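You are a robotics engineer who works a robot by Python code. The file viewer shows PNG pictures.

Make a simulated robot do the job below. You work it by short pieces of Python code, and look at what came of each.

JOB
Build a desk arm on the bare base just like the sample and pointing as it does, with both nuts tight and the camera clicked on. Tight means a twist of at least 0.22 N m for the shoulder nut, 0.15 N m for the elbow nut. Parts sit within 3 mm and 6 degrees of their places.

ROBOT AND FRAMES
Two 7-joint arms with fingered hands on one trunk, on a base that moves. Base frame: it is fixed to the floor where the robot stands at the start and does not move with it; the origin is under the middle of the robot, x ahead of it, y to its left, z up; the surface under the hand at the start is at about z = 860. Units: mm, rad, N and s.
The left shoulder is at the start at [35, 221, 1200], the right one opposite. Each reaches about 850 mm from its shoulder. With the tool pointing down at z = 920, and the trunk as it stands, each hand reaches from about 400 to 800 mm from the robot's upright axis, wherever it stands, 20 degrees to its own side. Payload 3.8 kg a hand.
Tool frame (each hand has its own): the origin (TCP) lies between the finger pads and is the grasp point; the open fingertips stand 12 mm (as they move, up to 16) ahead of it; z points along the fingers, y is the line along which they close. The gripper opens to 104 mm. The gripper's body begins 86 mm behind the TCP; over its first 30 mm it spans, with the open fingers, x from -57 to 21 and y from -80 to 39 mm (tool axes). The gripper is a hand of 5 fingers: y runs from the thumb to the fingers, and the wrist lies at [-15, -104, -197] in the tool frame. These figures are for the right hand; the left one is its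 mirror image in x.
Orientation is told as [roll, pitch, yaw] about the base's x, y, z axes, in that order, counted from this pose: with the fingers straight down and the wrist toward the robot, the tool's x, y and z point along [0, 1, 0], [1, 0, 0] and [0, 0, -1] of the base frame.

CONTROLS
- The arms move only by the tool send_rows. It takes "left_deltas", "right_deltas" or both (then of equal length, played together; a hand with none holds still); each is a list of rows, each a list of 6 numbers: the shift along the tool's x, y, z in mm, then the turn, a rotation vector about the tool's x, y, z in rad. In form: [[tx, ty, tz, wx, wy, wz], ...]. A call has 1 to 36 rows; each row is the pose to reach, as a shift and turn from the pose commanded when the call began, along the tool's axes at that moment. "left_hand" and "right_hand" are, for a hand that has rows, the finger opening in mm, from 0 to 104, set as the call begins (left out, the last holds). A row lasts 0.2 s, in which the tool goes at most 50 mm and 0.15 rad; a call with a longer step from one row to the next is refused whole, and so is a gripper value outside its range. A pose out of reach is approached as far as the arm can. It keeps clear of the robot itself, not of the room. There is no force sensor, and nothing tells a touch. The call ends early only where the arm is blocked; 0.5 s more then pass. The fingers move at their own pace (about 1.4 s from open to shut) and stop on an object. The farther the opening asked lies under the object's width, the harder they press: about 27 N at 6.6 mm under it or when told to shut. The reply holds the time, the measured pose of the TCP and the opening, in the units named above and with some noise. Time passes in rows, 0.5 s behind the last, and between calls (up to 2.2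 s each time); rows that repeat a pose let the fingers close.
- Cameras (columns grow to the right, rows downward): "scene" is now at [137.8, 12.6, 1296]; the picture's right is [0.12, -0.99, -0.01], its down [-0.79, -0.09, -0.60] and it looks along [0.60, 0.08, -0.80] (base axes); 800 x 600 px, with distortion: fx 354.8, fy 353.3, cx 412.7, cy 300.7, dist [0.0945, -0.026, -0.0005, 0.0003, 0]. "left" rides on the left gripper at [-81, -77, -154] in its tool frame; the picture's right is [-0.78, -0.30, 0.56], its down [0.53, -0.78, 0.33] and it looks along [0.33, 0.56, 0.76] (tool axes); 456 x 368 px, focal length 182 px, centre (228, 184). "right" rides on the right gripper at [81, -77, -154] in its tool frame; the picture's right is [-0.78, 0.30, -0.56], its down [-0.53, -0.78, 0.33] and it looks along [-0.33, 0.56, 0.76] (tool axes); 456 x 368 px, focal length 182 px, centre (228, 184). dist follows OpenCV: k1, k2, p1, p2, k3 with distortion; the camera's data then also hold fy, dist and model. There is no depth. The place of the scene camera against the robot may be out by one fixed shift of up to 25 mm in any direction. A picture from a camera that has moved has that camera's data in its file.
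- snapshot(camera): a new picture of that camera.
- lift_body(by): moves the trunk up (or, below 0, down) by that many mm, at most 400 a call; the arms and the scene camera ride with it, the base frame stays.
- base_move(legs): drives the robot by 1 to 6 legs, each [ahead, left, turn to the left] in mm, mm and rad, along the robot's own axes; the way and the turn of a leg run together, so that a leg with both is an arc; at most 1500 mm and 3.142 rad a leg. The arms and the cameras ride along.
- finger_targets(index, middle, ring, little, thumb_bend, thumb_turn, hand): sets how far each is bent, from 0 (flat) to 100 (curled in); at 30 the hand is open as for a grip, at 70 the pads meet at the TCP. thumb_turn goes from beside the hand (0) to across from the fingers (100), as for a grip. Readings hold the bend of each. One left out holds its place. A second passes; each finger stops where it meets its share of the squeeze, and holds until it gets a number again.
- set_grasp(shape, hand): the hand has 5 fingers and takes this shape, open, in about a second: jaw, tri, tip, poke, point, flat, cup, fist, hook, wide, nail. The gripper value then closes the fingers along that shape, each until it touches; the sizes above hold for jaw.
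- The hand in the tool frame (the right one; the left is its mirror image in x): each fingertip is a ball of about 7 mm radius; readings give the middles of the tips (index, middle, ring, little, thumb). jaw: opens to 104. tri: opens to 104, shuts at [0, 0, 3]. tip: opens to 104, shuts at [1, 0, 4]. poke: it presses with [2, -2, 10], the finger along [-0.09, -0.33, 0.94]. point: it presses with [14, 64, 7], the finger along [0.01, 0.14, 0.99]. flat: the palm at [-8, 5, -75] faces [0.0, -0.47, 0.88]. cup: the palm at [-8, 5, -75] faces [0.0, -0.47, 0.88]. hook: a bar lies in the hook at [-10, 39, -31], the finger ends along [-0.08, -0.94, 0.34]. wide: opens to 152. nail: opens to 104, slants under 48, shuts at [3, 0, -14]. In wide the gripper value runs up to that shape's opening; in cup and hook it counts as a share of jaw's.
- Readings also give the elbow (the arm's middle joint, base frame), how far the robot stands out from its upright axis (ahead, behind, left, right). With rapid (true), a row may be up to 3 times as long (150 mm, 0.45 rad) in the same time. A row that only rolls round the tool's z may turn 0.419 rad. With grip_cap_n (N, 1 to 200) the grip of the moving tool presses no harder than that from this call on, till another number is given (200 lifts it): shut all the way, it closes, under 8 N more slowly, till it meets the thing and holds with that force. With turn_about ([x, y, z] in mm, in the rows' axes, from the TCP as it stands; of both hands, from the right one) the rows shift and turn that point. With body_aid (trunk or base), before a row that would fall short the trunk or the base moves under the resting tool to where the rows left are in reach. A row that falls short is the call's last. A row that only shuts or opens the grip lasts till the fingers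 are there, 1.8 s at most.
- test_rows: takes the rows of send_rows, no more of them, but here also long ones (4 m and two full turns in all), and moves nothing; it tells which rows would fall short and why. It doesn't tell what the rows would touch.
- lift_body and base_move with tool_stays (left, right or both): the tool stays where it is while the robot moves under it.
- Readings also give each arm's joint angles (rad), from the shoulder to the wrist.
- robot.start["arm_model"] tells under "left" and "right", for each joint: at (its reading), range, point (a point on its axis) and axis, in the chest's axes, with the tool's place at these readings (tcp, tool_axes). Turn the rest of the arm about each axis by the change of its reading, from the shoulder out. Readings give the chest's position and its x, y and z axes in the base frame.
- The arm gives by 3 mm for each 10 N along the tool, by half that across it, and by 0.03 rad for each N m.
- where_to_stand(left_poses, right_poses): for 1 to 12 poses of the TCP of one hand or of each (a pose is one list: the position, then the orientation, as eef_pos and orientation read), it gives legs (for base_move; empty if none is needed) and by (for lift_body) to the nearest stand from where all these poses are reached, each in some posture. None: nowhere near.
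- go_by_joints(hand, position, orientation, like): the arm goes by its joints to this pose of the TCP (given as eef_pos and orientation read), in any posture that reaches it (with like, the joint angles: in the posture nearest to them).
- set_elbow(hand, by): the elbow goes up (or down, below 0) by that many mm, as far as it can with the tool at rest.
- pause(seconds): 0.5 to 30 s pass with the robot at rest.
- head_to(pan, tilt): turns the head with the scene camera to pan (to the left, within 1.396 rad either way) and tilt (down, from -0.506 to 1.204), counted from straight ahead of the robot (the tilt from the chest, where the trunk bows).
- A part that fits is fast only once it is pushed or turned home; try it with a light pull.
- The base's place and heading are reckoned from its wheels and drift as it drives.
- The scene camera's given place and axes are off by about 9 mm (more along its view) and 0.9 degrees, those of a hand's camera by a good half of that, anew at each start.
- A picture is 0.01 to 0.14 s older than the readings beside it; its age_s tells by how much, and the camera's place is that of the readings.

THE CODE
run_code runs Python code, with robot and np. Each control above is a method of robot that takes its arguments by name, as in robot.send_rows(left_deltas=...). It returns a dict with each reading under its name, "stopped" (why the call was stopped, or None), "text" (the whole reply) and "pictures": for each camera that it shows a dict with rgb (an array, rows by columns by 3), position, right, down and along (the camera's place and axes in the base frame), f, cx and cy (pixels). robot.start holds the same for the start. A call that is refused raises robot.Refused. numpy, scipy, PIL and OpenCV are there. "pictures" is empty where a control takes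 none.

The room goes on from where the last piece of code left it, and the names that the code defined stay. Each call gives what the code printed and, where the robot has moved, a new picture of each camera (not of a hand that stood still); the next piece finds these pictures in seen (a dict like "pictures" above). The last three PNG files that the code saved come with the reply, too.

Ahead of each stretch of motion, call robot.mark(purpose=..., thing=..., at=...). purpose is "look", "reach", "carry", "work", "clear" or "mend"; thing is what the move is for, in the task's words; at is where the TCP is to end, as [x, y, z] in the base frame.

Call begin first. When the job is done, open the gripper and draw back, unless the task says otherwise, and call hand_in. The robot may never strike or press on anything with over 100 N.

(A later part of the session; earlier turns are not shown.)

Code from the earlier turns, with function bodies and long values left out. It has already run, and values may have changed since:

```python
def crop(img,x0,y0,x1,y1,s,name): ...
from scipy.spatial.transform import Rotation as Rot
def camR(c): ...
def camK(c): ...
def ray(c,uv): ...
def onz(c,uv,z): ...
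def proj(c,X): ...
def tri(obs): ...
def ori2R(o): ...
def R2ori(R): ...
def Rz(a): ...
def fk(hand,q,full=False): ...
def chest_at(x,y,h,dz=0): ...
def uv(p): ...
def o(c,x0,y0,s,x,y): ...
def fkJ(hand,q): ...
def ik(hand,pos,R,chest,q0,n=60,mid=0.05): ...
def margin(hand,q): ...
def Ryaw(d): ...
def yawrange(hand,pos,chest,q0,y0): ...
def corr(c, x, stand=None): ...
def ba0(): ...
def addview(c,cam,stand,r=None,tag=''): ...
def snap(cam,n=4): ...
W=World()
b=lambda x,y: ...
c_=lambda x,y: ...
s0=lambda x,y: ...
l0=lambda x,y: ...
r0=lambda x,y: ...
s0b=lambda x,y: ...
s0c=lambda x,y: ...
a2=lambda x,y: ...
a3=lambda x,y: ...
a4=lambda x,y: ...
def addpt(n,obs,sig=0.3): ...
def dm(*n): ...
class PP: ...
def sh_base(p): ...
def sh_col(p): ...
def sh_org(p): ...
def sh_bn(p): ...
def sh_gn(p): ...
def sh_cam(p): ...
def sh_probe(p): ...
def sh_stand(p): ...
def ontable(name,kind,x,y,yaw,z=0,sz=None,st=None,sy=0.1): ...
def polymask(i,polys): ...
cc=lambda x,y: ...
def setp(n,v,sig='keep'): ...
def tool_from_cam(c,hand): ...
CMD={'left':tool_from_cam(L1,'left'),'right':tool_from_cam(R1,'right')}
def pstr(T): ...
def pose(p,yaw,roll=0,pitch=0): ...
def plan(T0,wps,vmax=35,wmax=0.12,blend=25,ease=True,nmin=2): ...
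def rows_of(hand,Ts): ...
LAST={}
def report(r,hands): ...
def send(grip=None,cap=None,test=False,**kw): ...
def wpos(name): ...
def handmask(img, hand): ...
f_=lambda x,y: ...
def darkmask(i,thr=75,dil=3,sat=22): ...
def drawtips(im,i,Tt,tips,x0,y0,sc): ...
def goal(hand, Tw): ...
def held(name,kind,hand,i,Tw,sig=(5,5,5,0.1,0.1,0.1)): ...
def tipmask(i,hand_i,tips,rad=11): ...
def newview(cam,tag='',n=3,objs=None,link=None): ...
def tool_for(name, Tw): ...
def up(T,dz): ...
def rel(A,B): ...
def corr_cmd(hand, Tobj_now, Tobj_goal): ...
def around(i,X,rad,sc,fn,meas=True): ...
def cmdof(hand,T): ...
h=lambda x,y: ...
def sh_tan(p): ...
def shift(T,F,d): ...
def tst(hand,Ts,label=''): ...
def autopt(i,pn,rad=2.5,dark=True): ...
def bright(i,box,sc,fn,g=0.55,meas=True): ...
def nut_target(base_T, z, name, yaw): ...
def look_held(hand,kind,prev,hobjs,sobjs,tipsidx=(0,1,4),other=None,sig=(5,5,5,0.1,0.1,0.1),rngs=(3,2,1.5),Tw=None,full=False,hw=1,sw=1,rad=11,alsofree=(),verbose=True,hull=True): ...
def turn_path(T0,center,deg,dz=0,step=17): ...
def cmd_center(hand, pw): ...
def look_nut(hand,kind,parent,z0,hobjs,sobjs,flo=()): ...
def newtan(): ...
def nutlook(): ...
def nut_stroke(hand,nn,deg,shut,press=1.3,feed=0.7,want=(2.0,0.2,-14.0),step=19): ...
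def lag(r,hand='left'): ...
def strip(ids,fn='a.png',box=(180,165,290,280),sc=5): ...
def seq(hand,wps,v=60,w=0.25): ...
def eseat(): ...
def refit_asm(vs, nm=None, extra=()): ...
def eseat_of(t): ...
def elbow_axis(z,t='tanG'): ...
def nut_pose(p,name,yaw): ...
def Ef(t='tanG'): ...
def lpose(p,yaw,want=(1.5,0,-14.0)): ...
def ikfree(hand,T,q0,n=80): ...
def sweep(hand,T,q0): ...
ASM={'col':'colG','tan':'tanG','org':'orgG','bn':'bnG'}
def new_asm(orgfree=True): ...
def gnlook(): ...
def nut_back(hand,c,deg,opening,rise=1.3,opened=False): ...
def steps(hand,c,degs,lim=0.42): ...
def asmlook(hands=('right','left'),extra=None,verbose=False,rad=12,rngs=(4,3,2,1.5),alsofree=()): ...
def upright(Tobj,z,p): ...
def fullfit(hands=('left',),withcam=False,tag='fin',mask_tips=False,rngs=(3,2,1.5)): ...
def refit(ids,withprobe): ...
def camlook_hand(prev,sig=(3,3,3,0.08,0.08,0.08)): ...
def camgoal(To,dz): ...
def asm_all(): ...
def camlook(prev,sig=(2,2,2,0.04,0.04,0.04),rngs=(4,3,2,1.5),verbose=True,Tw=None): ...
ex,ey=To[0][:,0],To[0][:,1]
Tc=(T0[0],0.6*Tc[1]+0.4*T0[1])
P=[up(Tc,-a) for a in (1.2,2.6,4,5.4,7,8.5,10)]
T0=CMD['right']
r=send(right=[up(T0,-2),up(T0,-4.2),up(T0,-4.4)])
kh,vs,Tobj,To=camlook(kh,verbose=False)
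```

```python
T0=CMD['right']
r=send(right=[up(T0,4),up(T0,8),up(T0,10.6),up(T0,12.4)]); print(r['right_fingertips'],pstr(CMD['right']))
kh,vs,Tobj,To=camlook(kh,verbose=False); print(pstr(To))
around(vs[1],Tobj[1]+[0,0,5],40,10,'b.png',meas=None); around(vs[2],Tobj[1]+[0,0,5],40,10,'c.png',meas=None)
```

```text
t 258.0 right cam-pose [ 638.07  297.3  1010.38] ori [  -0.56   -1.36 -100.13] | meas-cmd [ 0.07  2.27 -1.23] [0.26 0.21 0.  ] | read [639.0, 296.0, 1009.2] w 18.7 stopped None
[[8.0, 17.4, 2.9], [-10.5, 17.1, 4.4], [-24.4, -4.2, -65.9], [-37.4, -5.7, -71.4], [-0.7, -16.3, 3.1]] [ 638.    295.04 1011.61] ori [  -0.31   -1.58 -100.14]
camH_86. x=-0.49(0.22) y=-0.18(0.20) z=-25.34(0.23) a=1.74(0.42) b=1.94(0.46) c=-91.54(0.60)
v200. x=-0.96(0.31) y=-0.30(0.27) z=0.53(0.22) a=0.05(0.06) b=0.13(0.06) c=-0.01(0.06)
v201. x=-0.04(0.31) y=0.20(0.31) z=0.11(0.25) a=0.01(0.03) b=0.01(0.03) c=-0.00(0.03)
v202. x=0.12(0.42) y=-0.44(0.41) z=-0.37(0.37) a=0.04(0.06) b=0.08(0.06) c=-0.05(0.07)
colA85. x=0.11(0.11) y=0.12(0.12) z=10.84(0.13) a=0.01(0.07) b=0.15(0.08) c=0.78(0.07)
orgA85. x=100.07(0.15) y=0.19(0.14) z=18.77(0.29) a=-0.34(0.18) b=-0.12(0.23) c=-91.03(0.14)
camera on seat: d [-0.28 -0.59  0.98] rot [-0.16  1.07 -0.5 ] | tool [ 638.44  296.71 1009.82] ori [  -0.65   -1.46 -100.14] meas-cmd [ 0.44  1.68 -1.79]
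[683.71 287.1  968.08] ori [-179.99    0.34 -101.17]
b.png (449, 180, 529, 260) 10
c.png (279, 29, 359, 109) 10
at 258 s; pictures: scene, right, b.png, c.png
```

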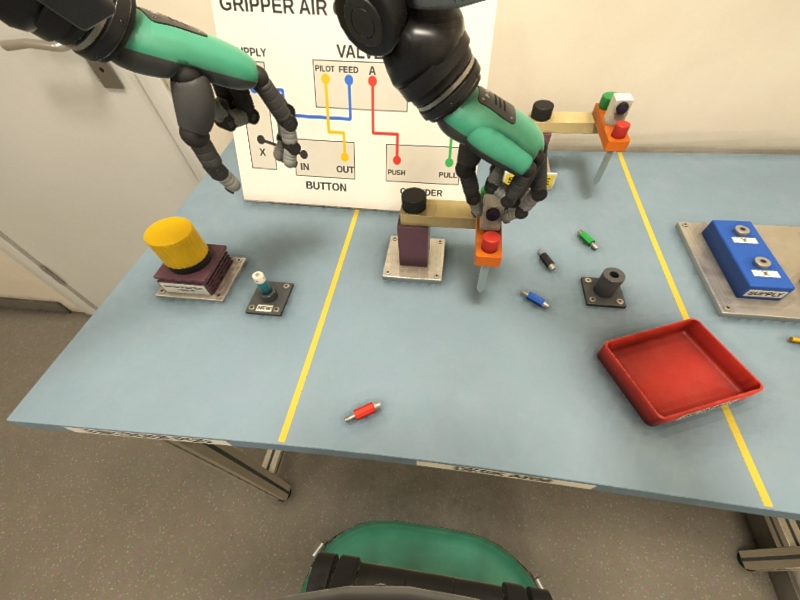

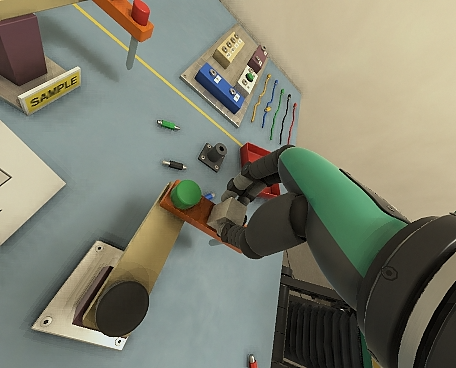

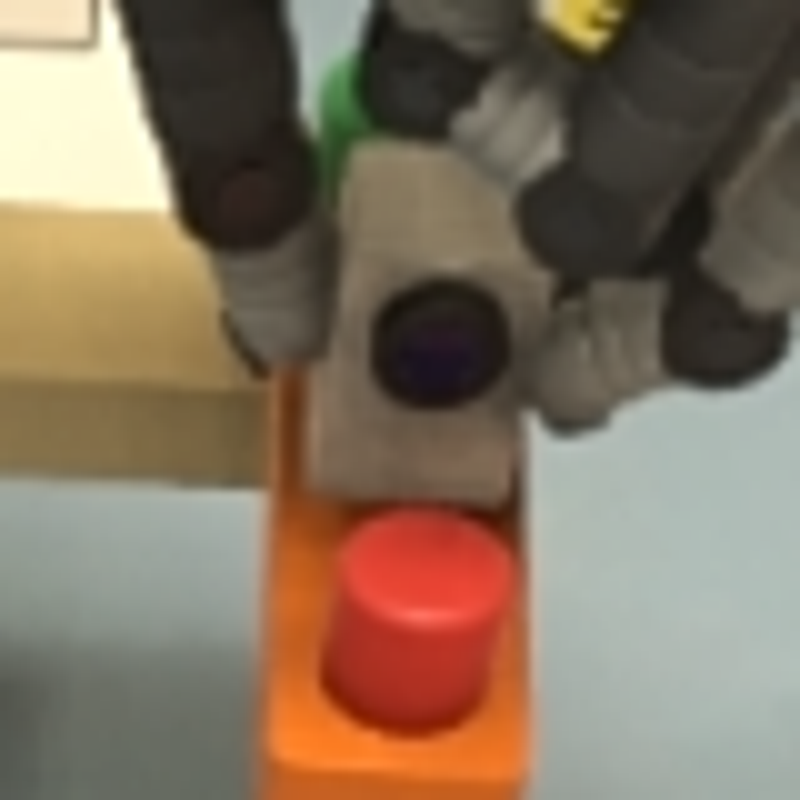

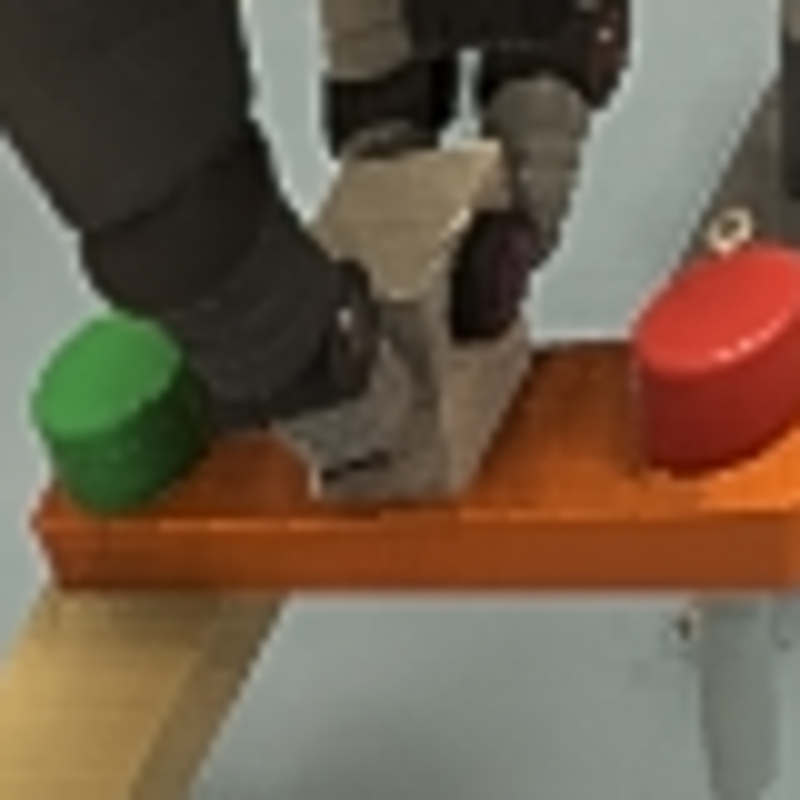

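```python
T0=CMD['right']; T1=(T0[0],T0[1]+[0.1,0.7,1.0]); T2=(T0[0],T0[1]+[0.1,0.7,2.0])
r=send(right=[T1,T2]); print(r['right_fingertips'],pstr(CMD['right']))
kh,vs,Tobj,To=camlook(kh,verbose=False); print(pstr(To))
```

```text
t 258.7 right cam-pose [ 639.07  296.67 1009.29] ori [  -0.48   -1.39 -100.06] | meas-cmd [ 0.97  0.93 -4.31] [0.21 0.13 0.08] | read [637.9, 296.9, 1010.6] w 18.7 stopped None
[[8.0, 17.4, 2.9], [-10.5, 17.1, 4.4], [-24.4, -4.2, -65.9], [-37.4, -5.7, -71.4], [-0.7, -16.3, 3.1]] [ 638.1   295.74 1013.61] ori [  -0.31   -1.58 -100.14]
camH_88. x=-0.54(0.22) y=-0.13(0.19) z=-25.02(0.21) a=1.32(0.39) b=1.86(0.44) c=-91.29(0.59)
v203. x=-0.10(0.31) y=-0.16(0.27) z=-0.39(0.22) a=-0.04(0.06) b=0.24(0.06) c=-0.11(0.06)
v204. x=-0.00(0.31) y=0.33(0.31) z=0.31(0.25) a=-0.00(0.03) b=0.01(0.03) c=-0.04(0.03)
v205. x=0.23(0.42) y=-0.32(0.41) z=0.01(0.37) a=-0.01(0.06) b=0.10(0.06) c=-0.11(0.07)
colA87. x=0.15(0.11) y=0.17(0.12) z=11.12(0.14) a=-0.00(0.07) b=0.23(0.08) c=0.80(0.08)
orgA87. x=100.03(0.15) y=0.18(0.14) z=18.72(0.28) a=-0.32(0.18) b=-0.01(0.24) c=-91.02(0.14)
camera on seat: d [-0.29 -0.66  1.2 ] rot [ 0.01  0.63 -0.22] | tool [ 638.66  296.76 1010.04] ori [  -0.73   -1.45 -100.08] meas-cmd [ 0.56  1.02 -3.57]
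[683.93 287.18 968.34] ori [ 179.95    0.43 -101.15]
at 259 s; pictures: scene
```

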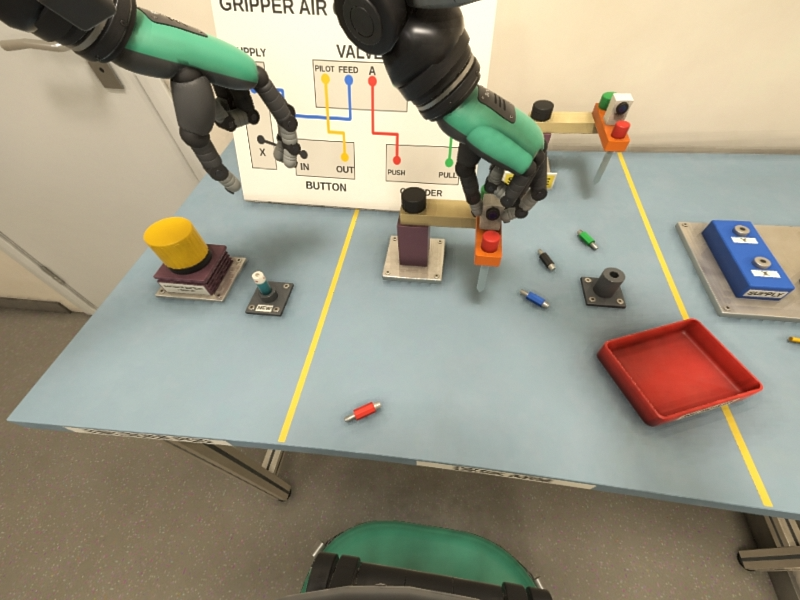

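```python
T0=CMD['right']; Tn=(T0[0],np.array([638.05,295.3,1006.3]))
Tend=pose([545,120,1075],-72)
r=send(right=[(Tn[0],Tn[1]+[0,0,3.5]),Tn,Tn])
robot.mark(purpose='clear',thing='camera',at=[545,120,1075])
r=send(right=[up(Tn,1.2)]*3,grip={'right':46}); print(r['right_fingertips'])
T1=CMD['right']
P=[up(T1,6),up(T1,18)]; P+=plan(P[-1],[up(T1,48),pose([610,245,1070],-92),Tend],vmax=42,blend=25)
rr=robot.test_rows(right_deltas=rows_of('right',P)); print(rr['text'].split('\n')[0])
if 'every row' in rr['text'] and r['right_gripper_width']>30:
    r=send(right=P); print(r['right_joint angles'])
    N,vs=fullfit(('left','right'),withcam=16.5)
    print(pstr(W.objT(ASM['org'])))
    around(vs[-1],W.objT(ASM['org'])[1]+[-40,30,-10],75,6,'a.png',meas=None); around(vs[0],W.objT(ASM['org'])[1]+[-40,20,0],70,6,'b.png',meas=None)
    around(vs[-1],W.objT('sorg')[1]+[-40,30,-10],65,7,'c.png',meas=None)
```

```text
t 259.4 right cam-pose [ 638.24  296.87 1008.88] ori [  -0.35   -1.44 -100.18] | meas-cmd [0.19 1.57 2.58] [ 0.14  0.01 -0.04] | read [637.6, 295.6, 1007.0] w 18.8 stopped None
t 260.5 right cam-pose [ 637.41  294.16 1008.32] ori [  -0.5    -1.59 -100.05] | meas-cmd [-0.64 -1.14  0.82] [0.02 0.19 0.08] | read [637.9, 293.4, 1006.6] w 42.3 stopped None
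[[7.9, 28.5, 3.8], [-10.0, 28.0, 3.3], [-24.9, -6.3, -62.3], [-37.1, -7.0, -68.2], [-0.6, -29.6, 2.3]]
every row is in reach
t 262.7 right cam-pose [ 543.73  120.48 1077.53] ori [ -0.02   0.29 -72.06] | meas-cmd [-1.27  0.48  2.53] [ 0.27  0.11 -0.06] | read [544.1, 120.2, 1076.5] w 46.3 stopped None
[2.438, 0.838, -2.159, 2.164, 1.492, -1.724, 2.208]
colA89. x=0.29(0.17) y=0.14(0.15) z=10.85(0.16) a=0.25(0.10) b=0.05(0.12) c=0.54(0.14)
orgA89. x=100.00(0.17) y=0.00(0.17) z=18.81(0.31) a=-0.13(0.22) b=-0.54(0.26) c=-90.68(0.20)
gnA89. x=100.02(0.20) y=0.05(0.24) z=34.93(0.29) a=-0.05(0.51) b=0.02(0.49) c=0.00(0.00)
prA89. x=87.99(0.21) y=0.11(0.20) z=15.96(0.29) a=-0.25(0.37) b=0.05(0.34) c=0.00(0.00)
kA89. x=46.90(0.34) y=0.07(0.30) z=16.98(0.30) a=0.04(0.63) b=1.49(0.56) c=0.87(0.77)
[683.07 286.9  967.72] ori [-179.68    0.16 -101.08]
a.png (393, 162, 543, 312) 6
b.png (246, 16, 386, 156) 6
c.png (524, 71, 654, 201) 7
at 263 s; pictures: scene, right, a.png, b.png, c.png
```

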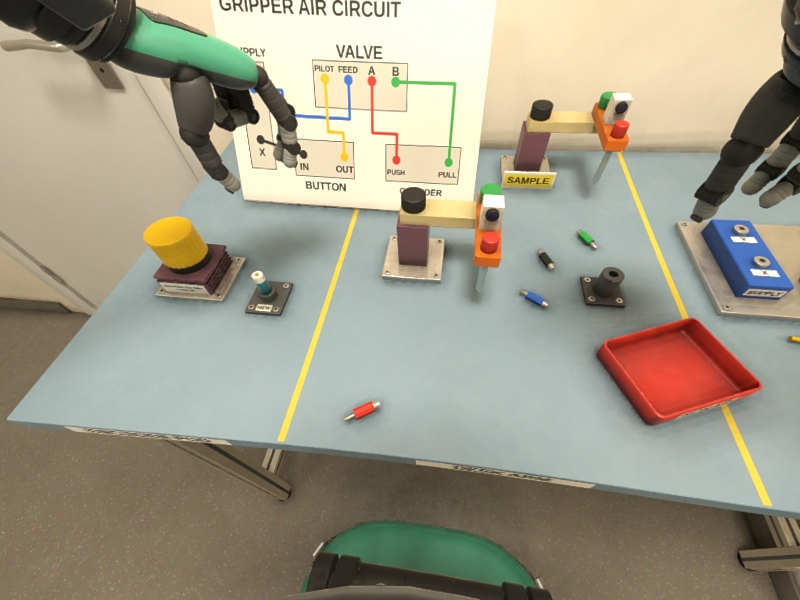

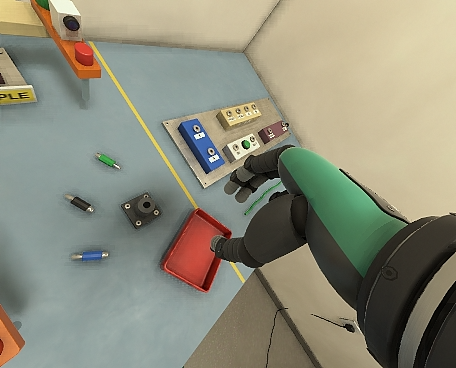

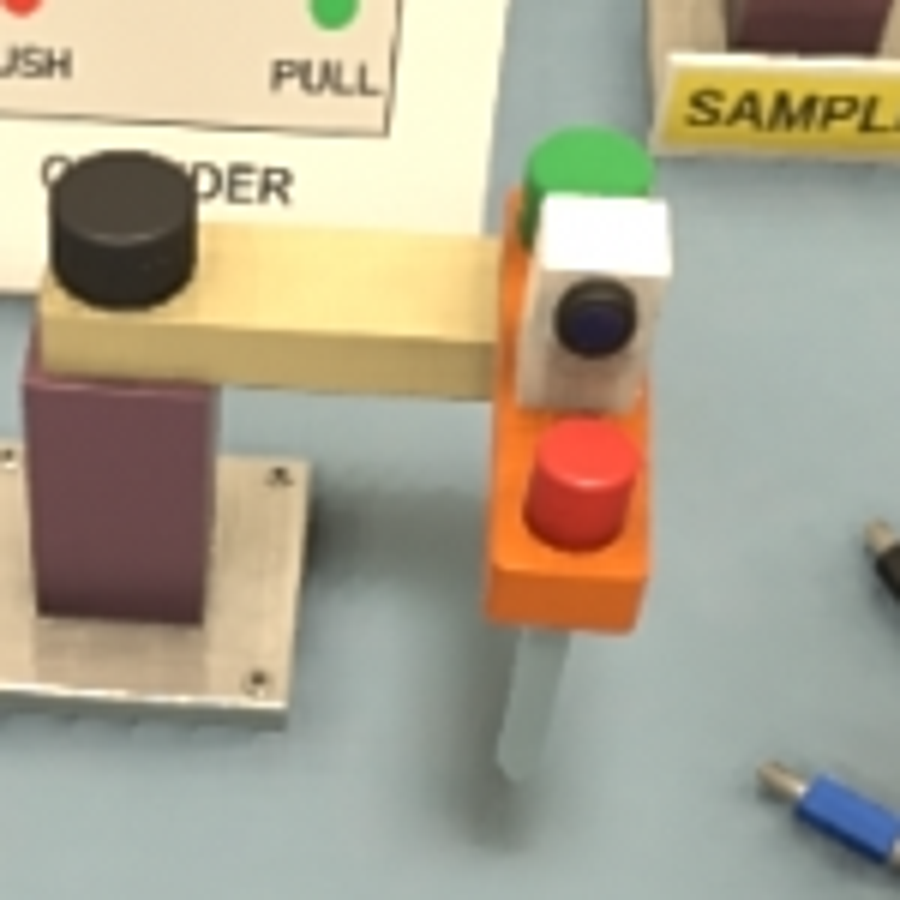

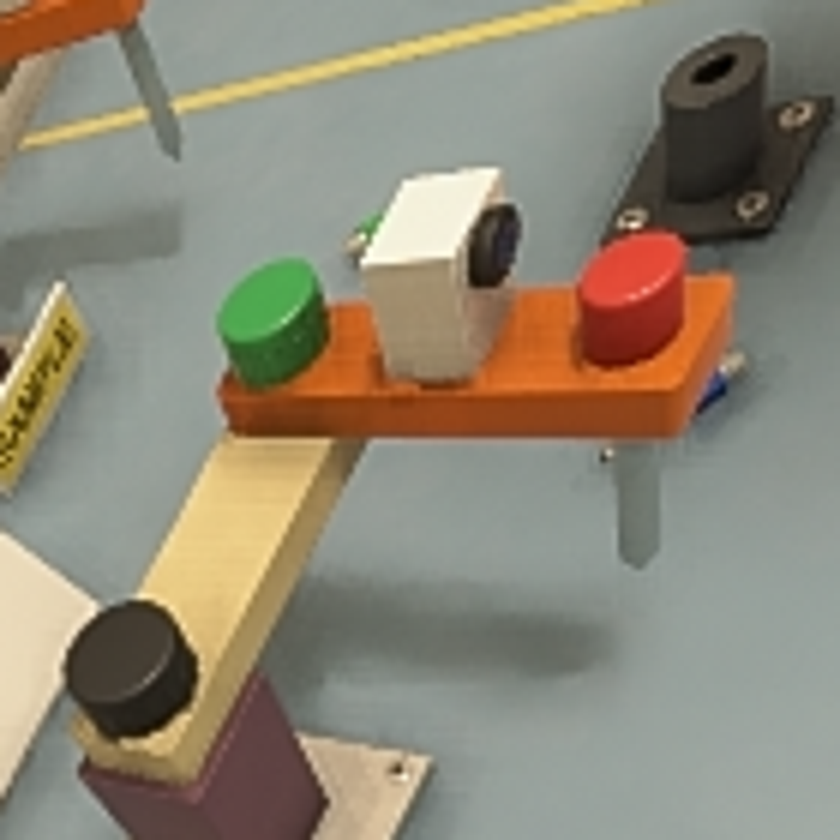

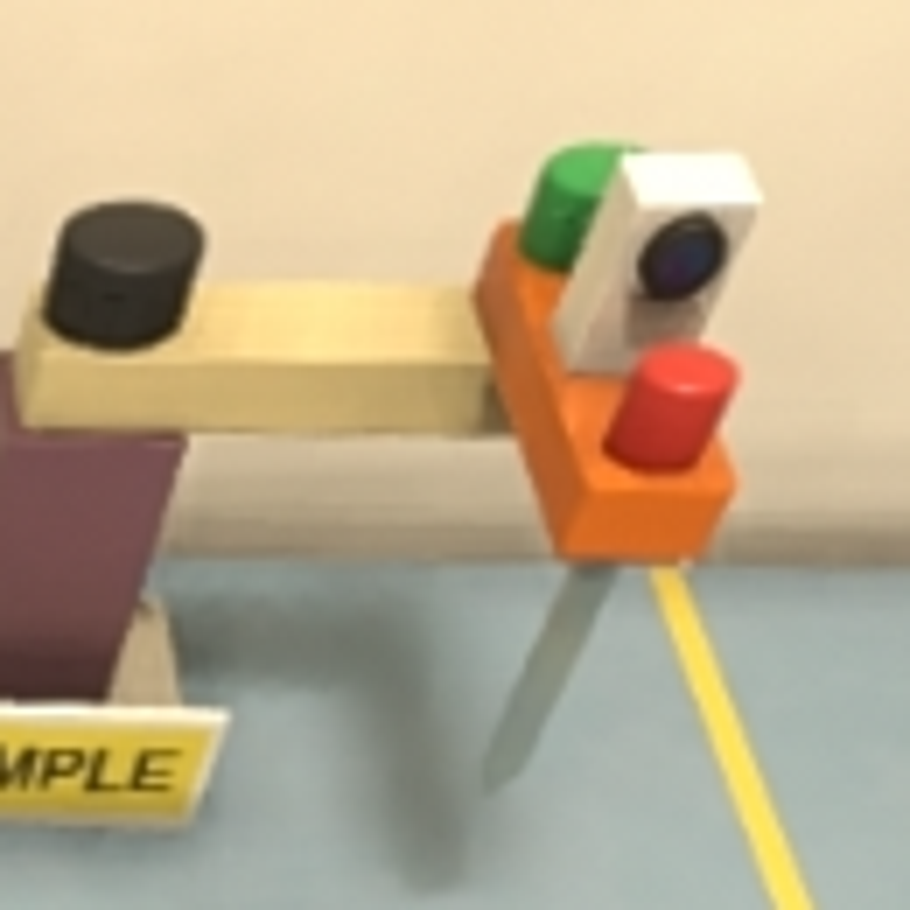

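```python
print([k for k in W.obj if k.startswith('s') and len(k)<8], W.obj['scol']['parent'])
B=W.objT('base'); SB=W.objT(W.obj['scol']['parent']) if W.obj['scol']['parent'] else None
print('base',pstr(B),'sample base',pstr(SB) if SB else None)
pairs=[('column',ASM['col'],'scol'),('upper arm',ASM['tan'],'stan'),('shoulder nut',ASM['bn'],'sbn'),('forearm',ASM['org'],'sorg'),('elbow nut',N['gn'],'sgn'),('camera',N['cam'],'scam'),('probe',N['probe'],'sprobe')]
for nm,a,b in pairs:
    A_=mul(inv(B),W.objT(a)); B_=mul(inv(SB),W.objT(b))
    dr=np.degrees(Rot.from_matrix(A_[0]@B_[0].T).as_rotvec())
    print('%-13s'%nm,'shift',(A_[1]-B_[1]).round(1),'|%.1f mm|'%np.linalg.norm(A_[1]-B_[1]),'turn',dr.round(1))
print(LAST['r']['left_gripper_width'],LAST['r']['right_gripper_width'],LAST['r']['left_eef_pos'],LAST['r']['right_eef_pos'])
```

```text
['stand', 'sbase', 'scol', 'stan', 'sbn', 'sorg', 'sgn', 'scam', 'sprobe'] sbase
base [700.83 385.64 859.17] ori [180.     0.    79.75] sample base [917.93 153.66 859.17] ori [180.     0.    79.68]
column        shift [0.3 0.1 0.8] |0.9 mm| turn [0.3 0.1 0.5]
upper arm     shift [ 0.5 -0.1  1. ] |1.1 mm| turn [ 0.7 -0.5 -0.3]
shoulder nut  shift [ 0.5 -0.3  0.2] |0.6 mm| turn [ 0.4 -0.1 90.4]
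forearm       shift [-0.1 -0.3  0.3] |0.5 mm| turn [ 0.2 -0.3 -0.7]
elbow nut     shift [-0.2 -0.5  0.1] |0.6 mm| turn [ 0.2 -0.9 90. ]
camera        shift [-0.2  0.1  0.3] |0.4 mm| turn [ 0.1 -1.8 -1. ]
probe         shift [ 0.   0.6 -0.3] |0.7 mm| turn [ 0.4 -0.4 -0.7]
50.0 46.3 [656.7, 551.2, 1063.9] [544.1, 120.2, 1076.5]
at 263 s; pictures: none, as the robot has not moved
```

Request:
hand_in()

```text
Handed in.
```

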